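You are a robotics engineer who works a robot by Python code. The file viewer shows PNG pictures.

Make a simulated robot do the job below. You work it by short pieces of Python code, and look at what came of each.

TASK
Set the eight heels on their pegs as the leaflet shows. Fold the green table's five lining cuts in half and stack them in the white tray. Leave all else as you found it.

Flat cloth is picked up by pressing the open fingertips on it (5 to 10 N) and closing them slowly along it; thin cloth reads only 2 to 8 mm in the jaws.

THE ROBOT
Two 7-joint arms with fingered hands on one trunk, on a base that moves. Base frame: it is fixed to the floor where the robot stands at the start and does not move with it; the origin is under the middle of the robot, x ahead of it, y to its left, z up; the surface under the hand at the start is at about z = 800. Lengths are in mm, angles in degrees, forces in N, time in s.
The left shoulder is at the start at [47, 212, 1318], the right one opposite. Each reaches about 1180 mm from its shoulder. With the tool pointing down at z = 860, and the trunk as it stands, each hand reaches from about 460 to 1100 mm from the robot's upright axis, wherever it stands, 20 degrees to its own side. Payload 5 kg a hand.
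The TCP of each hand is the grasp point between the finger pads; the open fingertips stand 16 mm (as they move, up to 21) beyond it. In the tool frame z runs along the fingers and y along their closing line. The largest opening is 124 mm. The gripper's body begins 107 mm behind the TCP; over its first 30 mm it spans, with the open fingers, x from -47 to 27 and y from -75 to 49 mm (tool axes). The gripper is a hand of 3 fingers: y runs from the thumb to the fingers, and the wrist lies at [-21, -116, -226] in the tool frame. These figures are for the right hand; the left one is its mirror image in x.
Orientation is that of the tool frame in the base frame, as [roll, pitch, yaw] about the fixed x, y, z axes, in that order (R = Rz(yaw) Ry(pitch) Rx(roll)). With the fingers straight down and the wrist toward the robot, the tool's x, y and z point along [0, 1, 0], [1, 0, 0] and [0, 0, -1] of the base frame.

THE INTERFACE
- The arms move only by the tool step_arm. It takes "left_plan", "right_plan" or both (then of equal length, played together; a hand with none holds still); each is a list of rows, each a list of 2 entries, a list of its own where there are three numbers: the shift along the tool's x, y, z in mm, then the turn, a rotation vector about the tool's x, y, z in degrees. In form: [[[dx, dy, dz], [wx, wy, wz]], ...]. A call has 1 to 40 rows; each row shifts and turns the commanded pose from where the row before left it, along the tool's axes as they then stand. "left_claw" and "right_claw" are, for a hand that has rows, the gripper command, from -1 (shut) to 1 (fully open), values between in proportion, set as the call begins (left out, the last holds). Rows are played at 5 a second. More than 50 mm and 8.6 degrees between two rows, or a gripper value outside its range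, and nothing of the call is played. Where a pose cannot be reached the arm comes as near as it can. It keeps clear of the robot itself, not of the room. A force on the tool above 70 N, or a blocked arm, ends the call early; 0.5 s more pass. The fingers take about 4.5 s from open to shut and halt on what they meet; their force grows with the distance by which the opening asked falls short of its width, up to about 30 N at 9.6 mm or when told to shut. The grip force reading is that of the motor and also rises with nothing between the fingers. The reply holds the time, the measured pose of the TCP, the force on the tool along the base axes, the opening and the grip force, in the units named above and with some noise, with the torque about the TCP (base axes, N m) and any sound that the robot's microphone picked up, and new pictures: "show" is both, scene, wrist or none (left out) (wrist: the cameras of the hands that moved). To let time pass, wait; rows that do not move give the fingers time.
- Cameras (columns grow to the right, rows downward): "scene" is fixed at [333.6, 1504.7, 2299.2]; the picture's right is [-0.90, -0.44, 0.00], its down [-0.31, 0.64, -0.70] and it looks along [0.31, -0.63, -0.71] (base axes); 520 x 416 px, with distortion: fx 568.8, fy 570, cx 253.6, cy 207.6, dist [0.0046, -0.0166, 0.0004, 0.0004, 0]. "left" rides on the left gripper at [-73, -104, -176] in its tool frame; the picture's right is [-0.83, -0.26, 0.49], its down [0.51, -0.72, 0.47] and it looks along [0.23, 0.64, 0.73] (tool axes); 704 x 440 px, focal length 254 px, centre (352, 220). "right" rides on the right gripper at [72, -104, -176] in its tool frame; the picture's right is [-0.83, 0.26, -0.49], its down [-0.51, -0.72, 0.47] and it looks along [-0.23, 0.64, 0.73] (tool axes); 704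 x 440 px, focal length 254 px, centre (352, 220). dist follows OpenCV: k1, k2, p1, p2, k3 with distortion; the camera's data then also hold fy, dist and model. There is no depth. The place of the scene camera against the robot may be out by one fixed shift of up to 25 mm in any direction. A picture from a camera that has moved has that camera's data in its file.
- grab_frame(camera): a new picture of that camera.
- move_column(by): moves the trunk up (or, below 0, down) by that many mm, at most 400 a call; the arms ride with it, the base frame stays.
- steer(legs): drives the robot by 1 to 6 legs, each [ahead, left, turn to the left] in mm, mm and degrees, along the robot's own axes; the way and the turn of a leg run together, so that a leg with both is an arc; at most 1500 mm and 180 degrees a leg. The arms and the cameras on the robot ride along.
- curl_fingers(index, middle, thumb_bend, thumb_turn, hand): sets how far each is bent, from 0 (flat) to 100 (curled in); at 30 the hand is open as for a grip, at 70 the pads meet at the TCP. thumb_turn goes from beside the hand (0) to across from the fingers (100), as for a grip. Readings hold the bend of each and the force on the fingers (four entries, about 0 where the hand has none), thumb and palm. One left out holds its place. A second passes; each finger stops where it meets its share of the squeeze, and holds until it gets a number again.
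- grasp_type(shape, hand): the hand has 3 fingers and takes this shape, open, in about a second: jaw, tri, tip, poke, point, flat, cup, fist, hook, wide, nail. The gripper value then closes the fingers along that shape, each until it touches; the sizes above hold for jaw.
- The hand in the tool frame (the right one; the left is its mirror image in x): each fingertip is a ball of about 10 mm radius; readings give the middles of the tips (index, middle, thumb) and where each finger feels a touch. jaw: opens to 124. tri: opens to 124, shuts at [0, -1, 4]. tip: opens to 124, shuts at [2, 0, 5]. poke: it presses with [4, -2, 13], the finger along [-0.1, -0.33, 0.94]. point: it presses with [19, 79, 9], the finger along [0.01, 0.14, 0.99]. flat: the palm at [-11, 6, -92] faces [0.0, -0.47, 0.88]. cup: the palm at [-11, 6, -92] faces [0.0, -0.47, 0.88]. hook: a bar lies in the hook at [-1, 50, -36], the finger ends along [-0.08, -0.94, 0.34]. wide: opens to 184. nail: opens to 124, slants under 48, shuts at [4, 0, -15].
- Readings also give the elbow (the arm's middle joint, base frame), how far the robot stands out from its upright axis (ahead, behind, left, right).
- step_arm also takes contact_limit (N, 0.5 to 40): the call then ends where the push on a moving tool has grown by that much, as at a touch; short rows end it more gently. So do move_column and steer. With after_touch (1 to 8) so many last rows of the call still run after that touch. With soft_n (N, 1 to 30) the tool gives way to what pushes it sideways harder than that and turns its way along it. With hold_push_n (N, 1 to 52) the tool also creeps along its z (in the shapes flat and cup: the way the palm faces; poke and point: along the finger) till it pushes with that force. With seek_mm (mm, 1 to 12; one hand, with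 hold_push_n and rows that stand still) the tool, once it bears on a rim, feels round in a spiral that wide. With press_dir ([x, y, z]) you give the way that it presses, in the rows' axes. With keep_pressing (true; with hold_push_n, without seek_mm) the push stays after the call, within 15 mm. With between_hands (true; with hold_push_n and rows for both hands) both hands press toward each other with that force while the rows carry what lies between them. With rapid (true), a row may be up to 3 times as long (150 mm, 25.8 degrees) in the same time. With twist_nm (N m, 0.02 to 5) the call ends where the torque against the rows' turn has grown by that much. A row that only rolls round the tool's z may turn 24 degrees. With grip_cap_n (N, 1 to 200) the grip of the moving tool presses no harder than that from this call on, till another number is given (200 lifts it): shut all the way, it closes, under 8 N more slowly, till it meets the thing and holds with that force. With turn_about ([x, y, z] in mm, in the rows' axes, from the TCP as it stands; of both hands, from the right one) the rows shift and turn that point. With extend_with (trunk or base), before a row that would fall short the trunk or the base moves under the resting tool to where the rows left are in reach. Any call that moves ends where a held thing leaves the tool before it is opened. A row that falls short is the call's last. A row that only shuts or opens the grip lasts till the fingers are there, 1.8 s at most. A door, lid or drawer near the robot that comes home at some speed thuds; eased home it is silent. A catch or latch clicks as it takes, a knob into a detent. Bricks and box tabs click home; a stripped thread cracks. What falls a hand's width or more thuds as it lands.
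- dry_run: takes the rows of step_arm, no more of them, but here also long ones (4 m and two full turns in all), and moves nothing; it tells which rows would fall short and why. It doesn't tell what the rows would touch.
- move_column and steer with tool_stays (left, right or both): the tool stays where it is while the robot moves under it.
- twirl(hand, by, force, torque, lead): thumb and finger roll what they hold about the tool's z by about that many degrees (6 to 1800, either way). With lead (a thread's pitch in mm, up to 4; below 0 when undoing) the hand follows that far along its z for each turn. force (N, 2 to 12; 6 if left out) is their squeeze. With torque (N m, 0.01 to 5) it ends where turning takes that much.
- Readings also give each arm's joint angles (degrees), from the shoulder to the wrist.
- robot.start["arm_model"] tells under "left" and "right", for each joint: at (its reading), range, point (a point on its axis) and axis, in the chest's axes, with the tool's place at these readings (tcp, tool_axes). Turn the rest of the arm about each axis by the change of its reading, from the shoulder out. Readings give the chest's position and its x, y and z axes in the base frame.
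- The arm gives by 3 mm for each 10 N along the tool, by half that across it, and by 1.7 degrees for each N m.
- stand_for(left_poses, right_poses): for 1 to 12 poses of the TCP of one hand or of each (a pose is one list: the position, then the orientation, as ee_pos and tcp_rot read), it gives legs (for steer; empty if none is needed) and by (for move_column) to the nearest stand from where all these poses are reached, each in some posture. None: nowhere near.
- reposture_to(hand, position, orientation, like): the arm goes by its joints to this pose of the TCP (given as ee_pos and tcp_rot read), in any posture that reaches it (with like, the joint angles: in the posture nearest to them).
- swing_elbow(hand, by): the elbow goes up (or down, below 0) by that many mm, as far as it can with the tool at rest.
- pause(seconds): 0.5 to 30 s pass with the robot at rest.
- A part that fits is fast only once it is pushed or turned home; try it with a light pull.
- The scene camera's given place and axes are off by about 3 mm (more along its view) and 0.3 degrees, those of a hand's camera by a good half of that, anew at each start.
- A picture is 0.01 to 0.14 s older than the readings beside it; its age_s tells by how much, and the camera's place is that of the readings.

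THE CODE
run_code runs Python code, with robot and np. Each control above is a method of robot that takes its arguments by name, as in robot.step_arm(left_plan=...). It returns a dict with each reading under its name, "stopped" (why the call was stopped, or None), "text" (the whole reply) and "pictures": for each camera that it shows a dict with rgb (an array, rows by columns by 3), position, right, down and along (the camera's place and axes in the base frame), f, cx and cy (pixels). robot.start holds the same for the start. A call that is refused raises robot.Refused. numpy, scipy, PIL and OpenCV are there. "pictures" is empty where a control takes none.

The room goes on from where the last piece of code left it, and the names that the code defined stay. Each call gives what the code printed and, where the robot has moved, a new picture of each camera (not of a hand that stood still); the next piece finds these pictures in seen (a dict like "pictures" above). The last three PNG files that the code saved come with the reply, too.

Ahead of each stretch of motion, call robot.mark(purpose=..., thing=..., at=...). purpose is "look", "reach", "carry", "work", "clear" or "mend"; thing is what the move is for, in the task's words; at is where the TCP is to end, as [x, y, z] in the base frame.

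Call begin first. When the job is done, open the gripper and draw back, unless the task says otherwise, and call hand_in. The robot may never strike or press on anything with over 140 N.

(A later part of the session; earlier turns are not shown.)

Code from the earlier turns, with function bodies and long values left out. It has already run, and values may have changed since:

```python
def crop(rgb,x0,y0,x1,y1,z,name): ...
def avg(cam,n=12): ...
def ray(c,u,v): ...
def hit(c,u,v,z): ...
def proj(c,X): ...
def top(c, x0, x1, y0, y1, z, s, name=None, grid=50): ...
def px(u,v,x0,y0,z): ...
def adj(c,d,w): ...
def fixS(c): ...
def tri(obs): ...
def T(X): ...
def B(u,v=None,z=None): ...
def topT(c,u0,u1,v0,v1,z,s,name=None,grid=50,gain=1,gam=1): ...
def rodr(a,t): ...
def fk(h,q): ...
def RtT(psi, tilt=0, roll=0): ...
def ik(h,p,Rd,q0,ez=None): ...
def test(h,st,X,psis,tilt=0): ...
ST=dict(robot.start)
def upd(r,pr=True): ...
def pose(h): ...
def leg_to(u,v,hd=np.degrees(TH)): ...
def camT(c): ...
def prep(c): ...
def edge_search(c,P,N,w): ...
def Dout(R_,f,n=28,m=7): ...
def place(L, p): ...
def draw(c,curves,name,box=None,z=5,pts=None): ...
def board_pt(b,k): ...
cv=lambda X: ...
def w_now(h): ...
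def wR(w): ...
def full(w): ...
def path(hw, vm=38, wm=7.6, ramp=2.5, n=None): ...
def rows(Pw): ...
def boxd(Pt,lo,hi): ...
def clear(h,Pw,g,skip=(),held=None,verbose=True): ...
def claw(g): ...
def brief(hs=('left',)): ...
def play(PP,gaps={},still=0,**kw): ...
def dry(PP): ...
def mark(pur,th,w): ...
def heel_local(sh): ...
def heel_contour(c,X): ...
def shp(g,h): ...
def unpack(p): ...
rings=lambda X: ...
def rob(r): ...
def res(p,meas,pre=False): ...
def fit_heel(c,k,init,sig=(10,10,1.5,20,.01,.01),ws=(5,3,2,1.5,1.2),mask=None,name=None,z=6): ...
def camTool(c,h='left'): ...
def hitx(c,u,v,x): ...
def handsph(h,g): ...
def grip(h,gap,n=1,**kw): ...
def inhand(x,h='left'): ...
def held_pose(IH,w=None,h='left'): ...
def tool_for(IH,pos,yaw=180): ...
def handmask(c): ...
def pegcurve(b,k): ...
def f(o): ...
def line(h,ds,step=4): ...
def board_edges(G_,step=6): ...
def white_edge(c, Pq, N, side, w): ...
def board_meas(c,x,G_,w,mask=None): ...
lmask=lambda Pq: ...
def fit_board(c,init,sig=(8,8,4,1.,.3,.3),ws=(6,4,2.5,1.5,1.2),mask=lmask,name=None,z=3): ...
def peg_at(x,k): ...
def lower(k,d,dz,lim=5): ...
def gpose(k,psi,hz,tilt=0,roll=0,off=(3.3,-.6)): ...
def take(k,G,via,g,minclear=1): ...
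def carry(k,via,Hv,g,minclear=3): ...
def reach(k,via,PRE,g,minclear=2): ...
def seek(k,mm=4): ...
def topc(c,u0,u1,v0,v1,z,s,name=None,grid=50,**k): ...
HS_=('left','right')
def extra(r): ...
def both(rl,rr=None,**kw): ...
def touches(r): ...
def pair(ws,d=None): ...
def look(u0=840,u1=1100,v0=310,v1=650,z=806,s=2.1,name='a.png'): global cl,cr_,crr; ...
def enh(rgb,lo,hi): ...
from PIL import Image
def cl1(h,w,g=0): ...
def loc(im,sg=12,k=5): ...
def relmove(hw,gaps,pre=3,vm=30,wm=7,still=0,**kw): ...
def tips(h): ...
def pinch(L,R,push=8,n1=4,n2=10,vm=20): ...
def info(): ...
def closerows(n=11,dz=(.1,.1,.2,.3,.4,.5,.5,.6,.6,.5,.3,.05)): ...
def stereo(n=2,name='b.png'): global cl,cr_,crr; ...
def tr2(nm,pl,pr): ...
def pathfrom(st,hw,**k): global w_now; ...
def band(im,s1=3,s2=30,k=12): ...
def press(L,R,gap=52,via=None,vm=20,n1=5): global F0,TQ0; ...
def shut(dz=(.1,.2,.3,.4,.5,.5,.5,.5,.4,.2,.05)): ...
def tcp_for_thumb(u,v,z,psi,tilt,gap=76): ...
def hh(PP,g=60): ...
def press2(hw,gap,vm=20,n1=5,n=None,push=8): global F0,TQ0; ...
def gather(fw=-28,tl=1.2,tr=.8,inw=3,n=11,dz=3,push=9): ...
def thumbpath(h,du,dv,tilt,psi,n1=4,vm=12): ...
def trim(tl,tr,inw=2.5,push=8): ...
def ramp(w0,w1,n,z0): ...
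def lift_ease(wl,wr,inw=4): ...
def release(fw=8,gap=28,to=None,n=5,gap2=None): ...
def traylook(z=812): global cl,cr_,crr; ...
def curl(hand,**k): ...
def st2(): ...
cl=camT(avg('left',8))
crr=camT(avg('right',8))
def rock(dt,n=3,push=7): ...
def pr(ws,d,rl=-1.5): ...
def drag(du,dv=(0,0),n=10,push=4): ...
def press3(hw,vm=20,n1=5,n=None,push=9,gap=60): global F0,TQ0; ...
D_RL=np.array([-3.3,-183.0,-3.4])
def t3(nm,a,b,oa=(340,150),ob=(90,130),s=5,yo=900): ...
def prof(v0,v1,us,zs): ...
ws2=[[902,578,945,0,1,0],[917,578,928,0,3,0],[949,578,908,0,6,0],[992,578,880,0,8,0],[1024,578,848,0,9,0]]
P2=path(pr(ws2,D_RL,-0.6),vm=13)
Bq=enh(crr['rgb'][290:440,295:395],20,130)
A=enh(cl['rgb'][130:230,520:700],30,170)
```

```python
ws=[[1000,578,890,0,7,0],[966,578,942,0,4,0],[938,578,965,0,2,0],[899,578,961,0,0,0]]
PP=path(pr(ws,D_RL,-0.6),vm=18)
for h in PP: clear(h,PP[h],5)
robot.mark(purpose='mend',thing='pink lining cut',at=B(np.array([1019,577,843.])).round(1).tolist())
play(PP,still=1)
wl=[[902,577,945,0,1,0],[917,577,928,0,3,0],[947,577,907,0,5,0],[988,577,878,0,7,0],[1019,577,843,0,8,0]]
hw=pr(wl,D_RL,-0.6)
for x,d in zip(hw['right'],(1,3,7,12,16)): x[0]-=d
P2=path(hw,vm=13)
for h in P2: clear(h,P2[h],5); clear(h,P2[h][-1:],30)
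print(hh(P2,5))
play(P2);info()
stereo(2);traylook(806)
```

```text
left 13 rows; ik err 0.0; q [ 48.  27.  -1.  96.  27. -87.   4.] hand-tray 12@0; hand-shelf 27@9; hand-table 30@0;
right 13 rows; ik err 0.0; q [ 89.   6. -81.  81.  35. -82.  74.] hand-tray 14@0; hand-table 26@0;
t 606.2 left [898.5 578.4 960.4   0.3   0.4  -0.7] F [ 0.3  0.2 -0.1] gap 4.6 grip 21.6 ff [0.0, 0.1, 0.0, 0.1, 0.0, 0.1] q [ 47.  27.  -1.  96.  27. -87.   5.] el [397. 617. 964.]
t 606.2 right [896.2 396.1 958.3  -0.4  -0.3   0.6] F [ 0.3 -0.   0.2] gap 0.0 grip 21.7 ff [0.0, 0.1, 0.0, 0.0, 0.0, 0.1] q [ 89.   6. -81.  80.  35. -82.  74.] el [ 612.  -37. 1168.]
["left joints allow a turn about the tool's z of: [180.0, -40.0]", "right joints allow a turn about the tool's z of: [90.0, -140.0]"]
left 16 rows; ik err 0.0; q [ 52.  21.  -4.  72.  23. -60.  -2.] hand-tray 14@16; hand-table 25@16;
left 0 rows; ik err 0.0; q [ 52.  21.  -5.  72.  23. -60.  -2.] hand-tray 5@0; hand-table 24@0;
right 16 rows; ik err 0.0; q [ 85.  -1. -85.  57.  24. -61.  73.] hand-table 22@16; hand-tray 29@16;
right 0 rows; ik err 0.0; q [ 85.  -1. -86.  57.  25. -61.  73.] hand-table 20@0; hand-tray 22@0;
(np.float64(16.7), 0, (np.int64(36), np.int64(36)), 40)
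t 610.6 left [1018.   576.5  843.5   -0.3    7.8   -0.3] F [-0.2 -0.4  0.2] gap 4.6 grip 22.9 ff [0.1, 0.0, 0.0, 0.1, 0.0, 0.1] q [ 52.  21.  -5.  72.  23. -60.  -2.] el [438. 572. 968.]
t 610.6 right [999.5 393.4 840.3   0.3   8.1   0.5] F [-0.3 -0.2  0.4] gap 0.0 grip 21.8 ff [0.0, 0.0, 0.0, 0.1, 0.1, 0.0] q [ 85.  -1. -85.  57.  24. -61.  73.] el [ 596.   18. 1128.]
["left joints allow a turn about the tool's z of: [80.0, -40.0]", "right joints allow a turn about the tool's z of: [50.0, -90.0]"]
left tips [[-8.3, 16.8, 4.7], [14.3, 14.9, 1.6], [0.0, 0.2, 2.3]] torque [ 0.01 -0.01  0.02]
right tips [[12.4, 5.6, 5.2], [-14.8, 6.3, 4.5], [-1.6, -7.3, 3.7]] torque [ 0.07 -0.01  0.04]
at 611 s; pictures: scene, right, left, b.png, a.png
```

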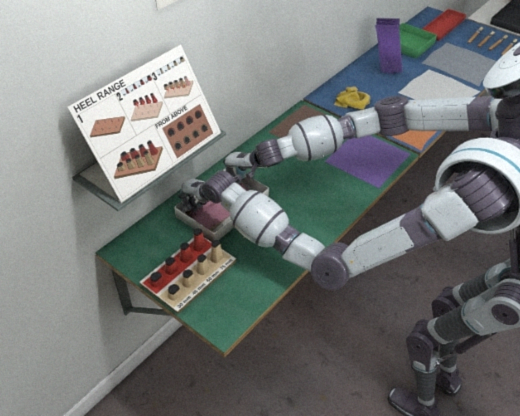

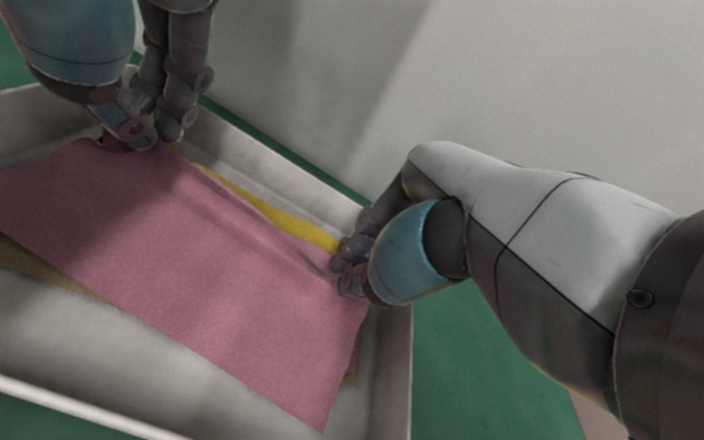

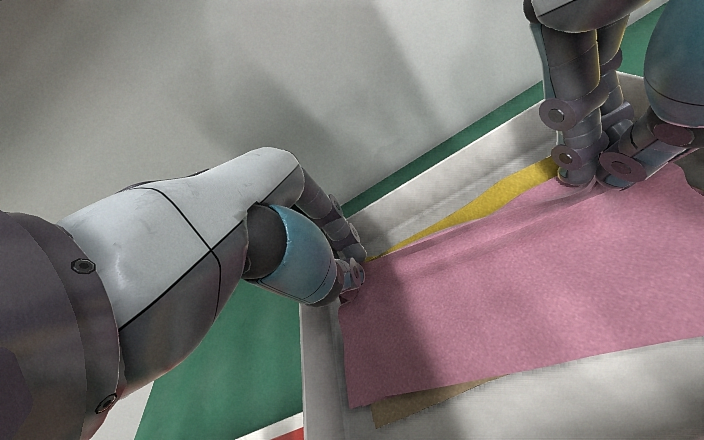

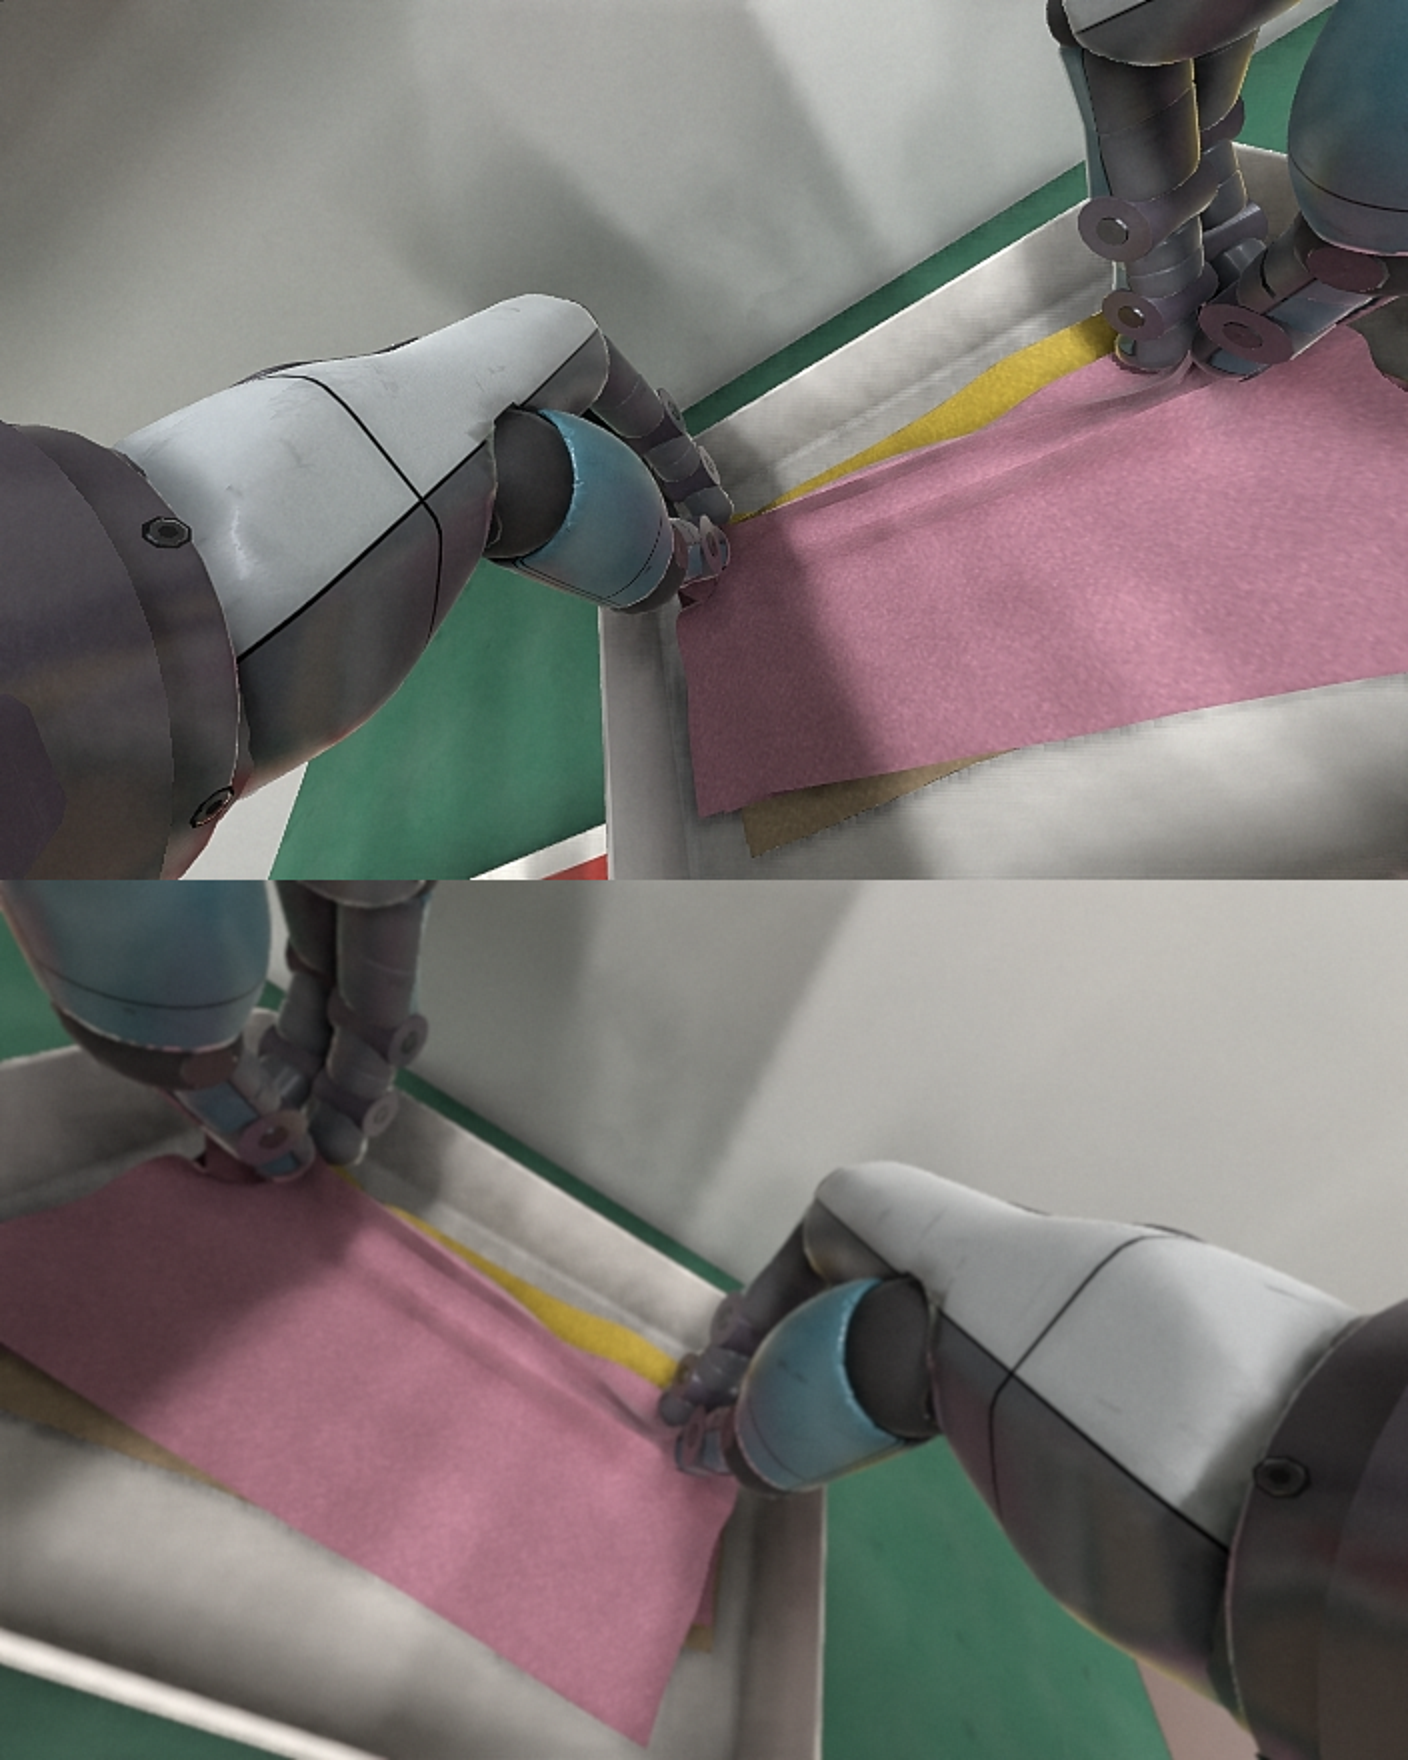

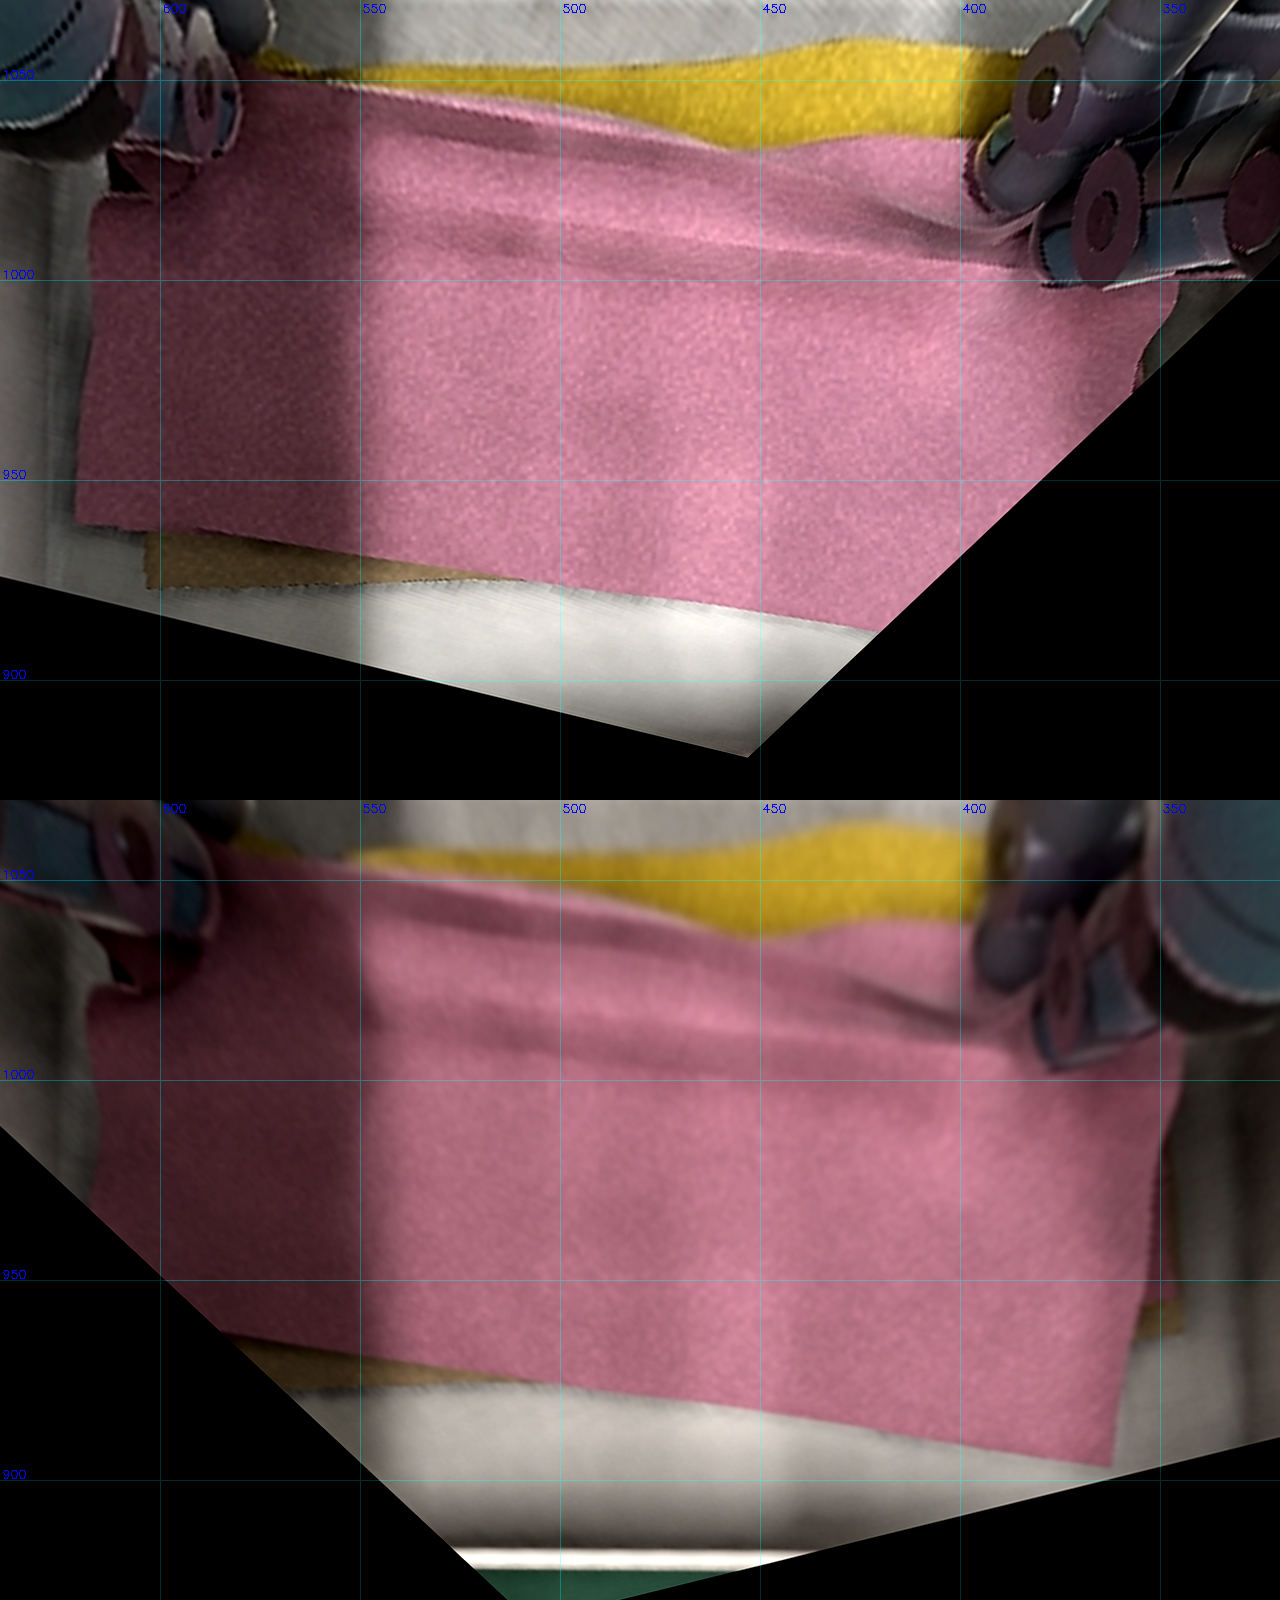

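```python
robot.mark(purpose='clear',thing='pink lining cut',at=B(np.array([1000,580,885.])).round(1).tolist())
wl,wr=w_now('left'),w_now('right')
P1={'left':np.array([wl+np.array([0,0,1.,0,0,0])*i for i in range(6)]),'right':np.array([wr+np.array([1.,0,.5,0,0,0])*i for i in range(6)])}
play(P1,gaps={'left':30,'right':50},grip_cap_n=200);info()
hw={'left':[[1014,578,868,0,8,-.6],[990,582,890,0,4,-1]],'right':[[1000,393,864,0,6,.6],[955,393,862,0,-6,.6]]}
PP=path(hw,vm=14)
clear('left',PP['left'],30);clear('right',PP['right'],50);print(hh(PP,50))
play(PP);info()
stereo(2);traylook(808)
```

```text
t 612.0 left [1018.4  576.9  848.4   -0.3    7.8   -0.3] F [ 0.  -0.2  0. ] gap 31.0 grip 0.1 ff [0.0, 0.1, 0.0, 0.1, 0.0, 0.0] q [ 53.  21.  -5.  72.  23. -61.  -2.] el [440. 572. 970.]
t 612.0 right [1005.1  392.8  843.1    0.3    8.1    0.5] F [-0.  -0.3  0.1] gap 49.3 grip 0.0 ff [0.0, 0.0, 0.1, 0.1, 0.1, 0.1] q [ 85.  -1. -85.  56.  24. -60.  72.] el [ 597.   21. 1130.]
["left joints allow a turn about the tool's z of: [80.0, -40.0]", "right joints allow a turn about the tool's z of: [50.0, -90.0]"]
left tips [[-9.5, 24.8, 4.8], [16.1, 23.1, 5.2], [0.6, -26.0, 3.4]] torque [ 0.03 -0.    0.02]
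right tips [[9.1, 35.1, 5.0], [-16.0, 35.2, 4.9], [-0.2, -35.7, 3.8]] torque [ 0.04 -0.01  0.02]
left 8 rows; ik err 0.0; q [ 53.  23.  -4.  78.  25. -71.  -0.] hand-tray 7@0; hand-table 29@0;
right 8 rows; ik err 0.0; q [ 86.  -0. -81.  59.  39. -70.  64.] hand-tray 10@0; hand-table 22@0;
(np.float64(20.0), 2, (np.int64(36), np.int64(36)), 40)
t 613.9 left [990.  581.8 888.8   0.4   4.2  -1.2] F [0.2 0.  0. ] gap 30.7 grip 0.0 ff [0.0, 0.0, 0.1, 0.0, 0.1, 0.1] q [ 52.  23.  -4.  78.  24. -70.   0.] el [435. 588. 973.]
t 613.9 right [954.7 394.1 861.4  -0.2  -5.9   1.1] F [-0.2 -0.8  0.3] gap 49.3 grip 0.1 ff [0.1, 0.0, 0.0, 0.0, 0.0, 0.0] q [ 86.  -0. -81.  59.  39. -70.  64.] el [ 602.   13. 1142.]
["left joints allow a turn about the tool's z of: [90.0, -40.0]", "right joints allow a turn about the tool's z of: [50.0, -80.0]"]
left tips [[-9.5, 24.8, 4.8], [16.1, 23.1, 5.2], [0.6, -26.0, 3.4]] torque [ 0.01  0.03 -0.01]
right tips [[9.1, 35.1, 5.0], [-16.0, 35.2, 4.9], [-0.2, -35.7, 3.8]] torque [ 0.12 -0.01  0.06]
at 614 s; pictures: scene, right, left, b.png, a.png
```

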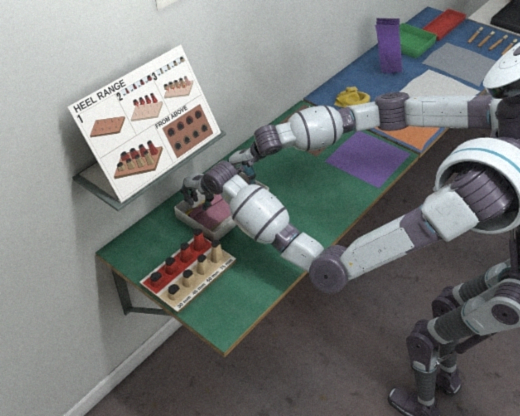

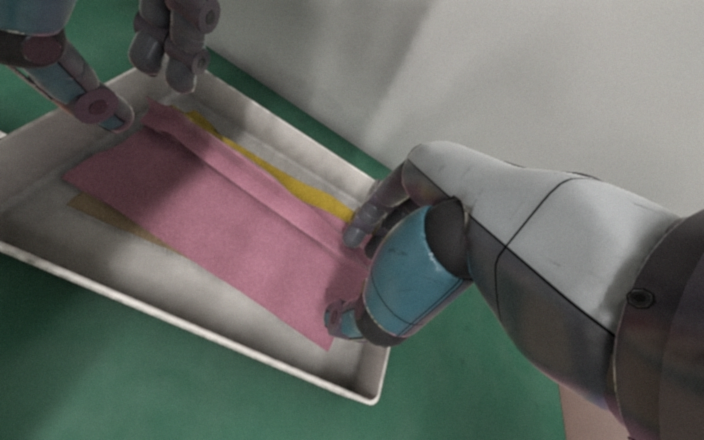

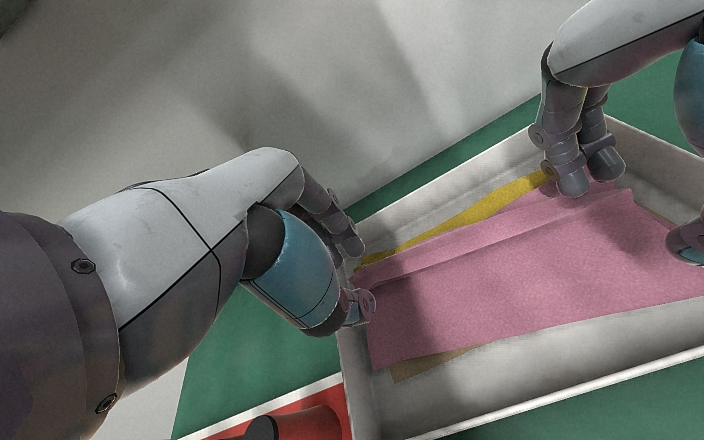

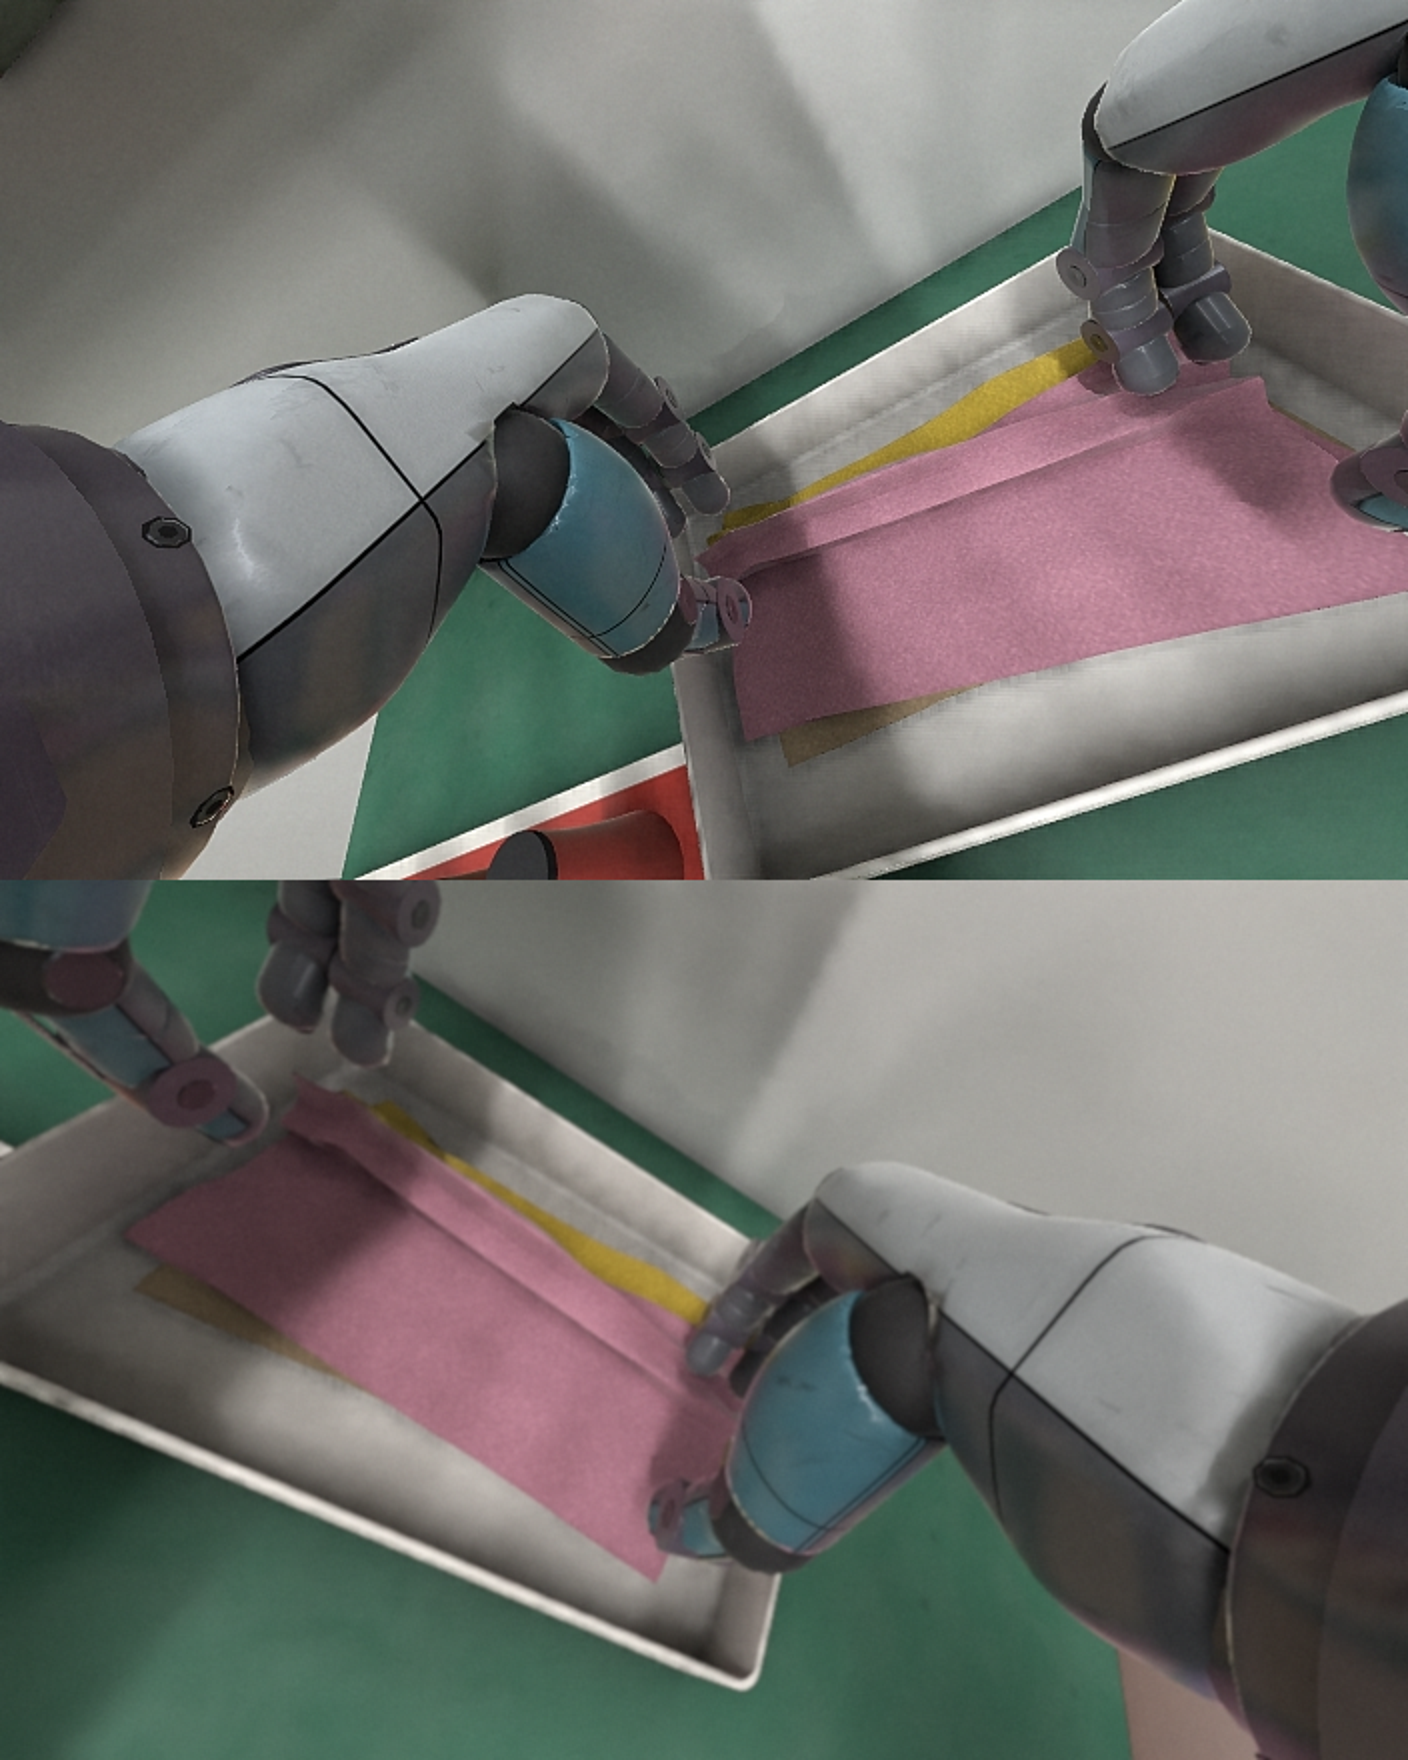

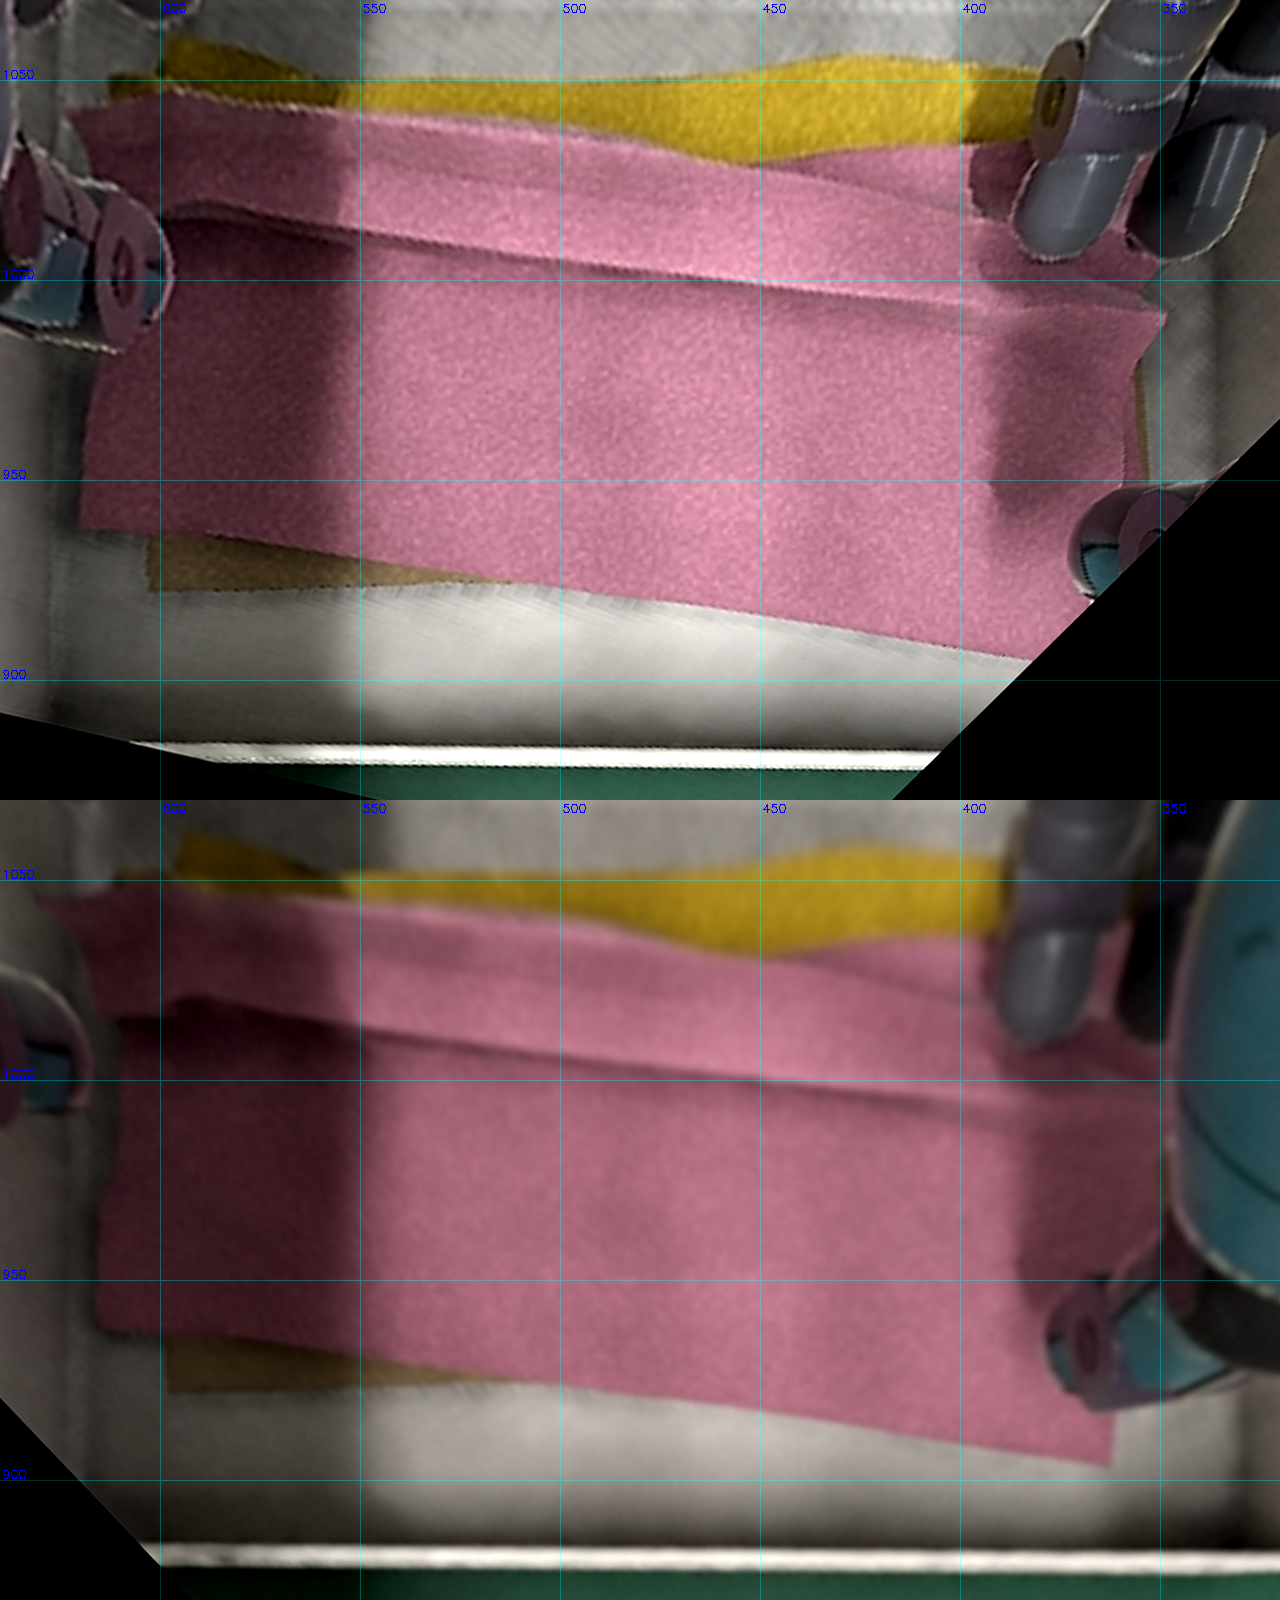

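```python
stereo(10)
A=enh(cl['rgb'][160:310,340:660],50,200);Bq=enh(crr['rgb'][90:280,110:430],40,180)
Image.fromarray(np.vstack([A,Bq])).resize((320*5,340*5),Image.BICUBIC).save('b.png')
```

```text
at 614 s; pictures: b.png
```

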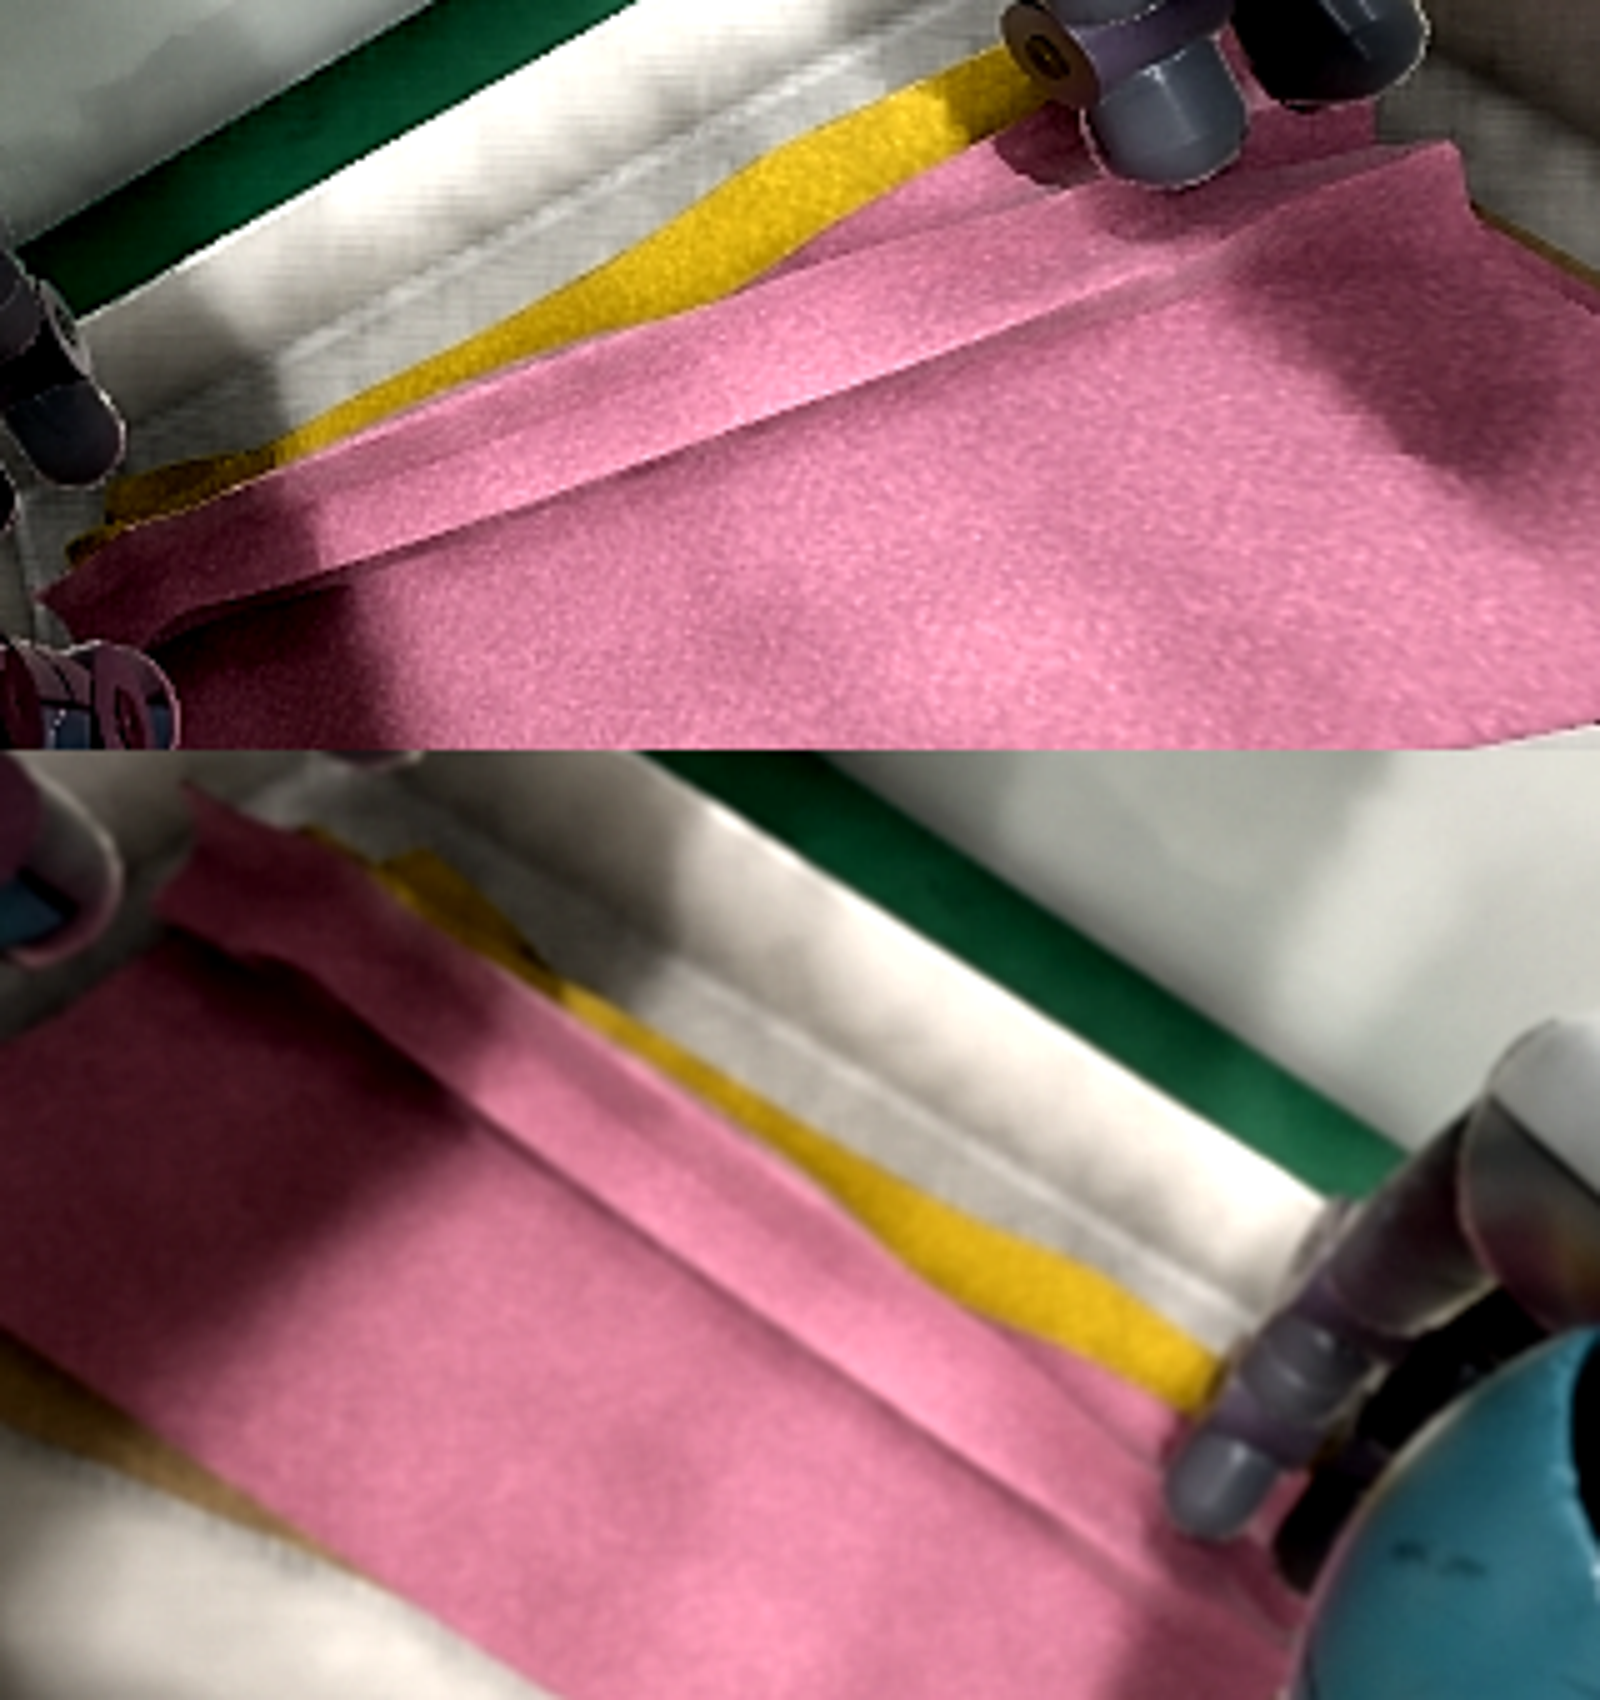

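```python
k=dict(oa=(340,160),ob=(110,90),s=5,yo=750)
t3('left tip',(38,600),(185,785),**k)
t3('near crest sh',(322,572),(455,1085),**k)
t3('top sh',(310,510),(497,1020),**k)
t3('far sil sh',(275,468),(540,992),**k)
t3('flat sh',(360,625),(440,1160),**k)
t3('crest kink',(185,612),(275,955),**k)
t3('notch',(735,295),(985,1318),**k)
t3('R shadow on lower',(997,150),(1165,1440),**k)
t3('R shadow on top',(1085,205),(1148,1535),**k)
t3('R shadow flat',(1215,285),(1140,1610),**k)
t3('yellow corner',(108,487),(430,850),**k)
```

```text
left tip [1026.9  613.4  831.3] [0.99, 1.16]
near crest sh [1014.7  556.1  807.7] [0.85, 0.88]
top sh [1016.4  549.1  831.3] [1.72, 1.84]
far sil sh [1042.1  556.   811.3] [0.88, 0.92]
flat sh [1009.8  556.5  786.8] [0.59, 0.57]
crest kink [1005.9  581.4  832.3] [0.11, 0.07]
notch [1056.5  442.3  765.6] [1.7, 1.53]
R shadow on lower [1038.2  390.5  793. ] [1.25, 1.08]
R shadow on top [1022.6  381.7  779.5] [3.52, 2.82]
R shadow flat [999.3 377.  779.6] [0.5, 0.35]
yellow corner [1078.3  604.9  786.7] [0.74, 0.82]
at 614 s; pictures: none, as the robot has not moved
```

```python
robot.mark(purpose='reach',thing='pink lining cut',at=B(np.array([992,577,824.])).round(1).tolist())
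curl('left',index=60,middle=60,thumb_bend=52)
info()
hw={'left':[[992,577,831,0,2,-.5]],'right':[[960,395,831,0,-6,.5]]}
PP=path(hw,vm=14)
clear('left',PP['left'],50);clear('right',PP['right'],50);print(hh(PP,50))
play(PP)
TQ0={h:T(np.array(ST[h+'_torque'],float)) for h in HS_};F0={h:T(np.array(ST[h+'_contact_force'],float)) for h in HS_}
stereo(2)
```

```text
left tips [[-9.5, 24.8, 4.8], [15.9, 25.6, 4.7], [1.5, -38.3, 3.4]] torque [0.01 0.04 0.  ]
right tips [[9.1, 35.1, 5.0], [-16.0, 35.2, 4.9], [-0.2, -35.7, 3.8]] torque [ 0.11 -0.03  0.03]
left 7 rows; ik err 0.0; q [ 52.  22.  -5.  73.  23. -66.  -1.] hand-table 14@7; hand-tray 15@7;
right 7 rows; ik err 0.0; q [ 85.  -2. -82.  55.  38. -67.  63.] hand-table 11@7; hand-tray 31@7;
(np.float64(19.7), 6, (np.int64(36), np.int64(36)), 40)
t 616.8 left [991.6 577.3 833.1  -0.1   2.4  -0.4] F [ 0.2 -0.   3.4] gap 49.0 grip 0.0 ff [0.0, 0.1, 0.1, 0.1, 0.1, 0.1] q [ 52.  22.  -5.  73.  24. -66.  -1.] el [433. 578. 967.]
t 616.8 right [959.6 394.2 830.8  -0.2  -6.    0.3] F [-0.5 -0.4  0.2] gap 49.3 grip 0.0 ff [0.1, 0.1, 0.0, 0.1, 0.0, 0.0] q [ 86.  -2. -84.  54.  40. -66.  64.] el [ 599.   28. 1140.]
["left joints allow a turn about the tool's z of: [80.0, -30.0]", "right joints allow a turn about the tool's z of: [50.0, -80.0]"]
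at 617 s; pictures: scene, right, left, b.png
```

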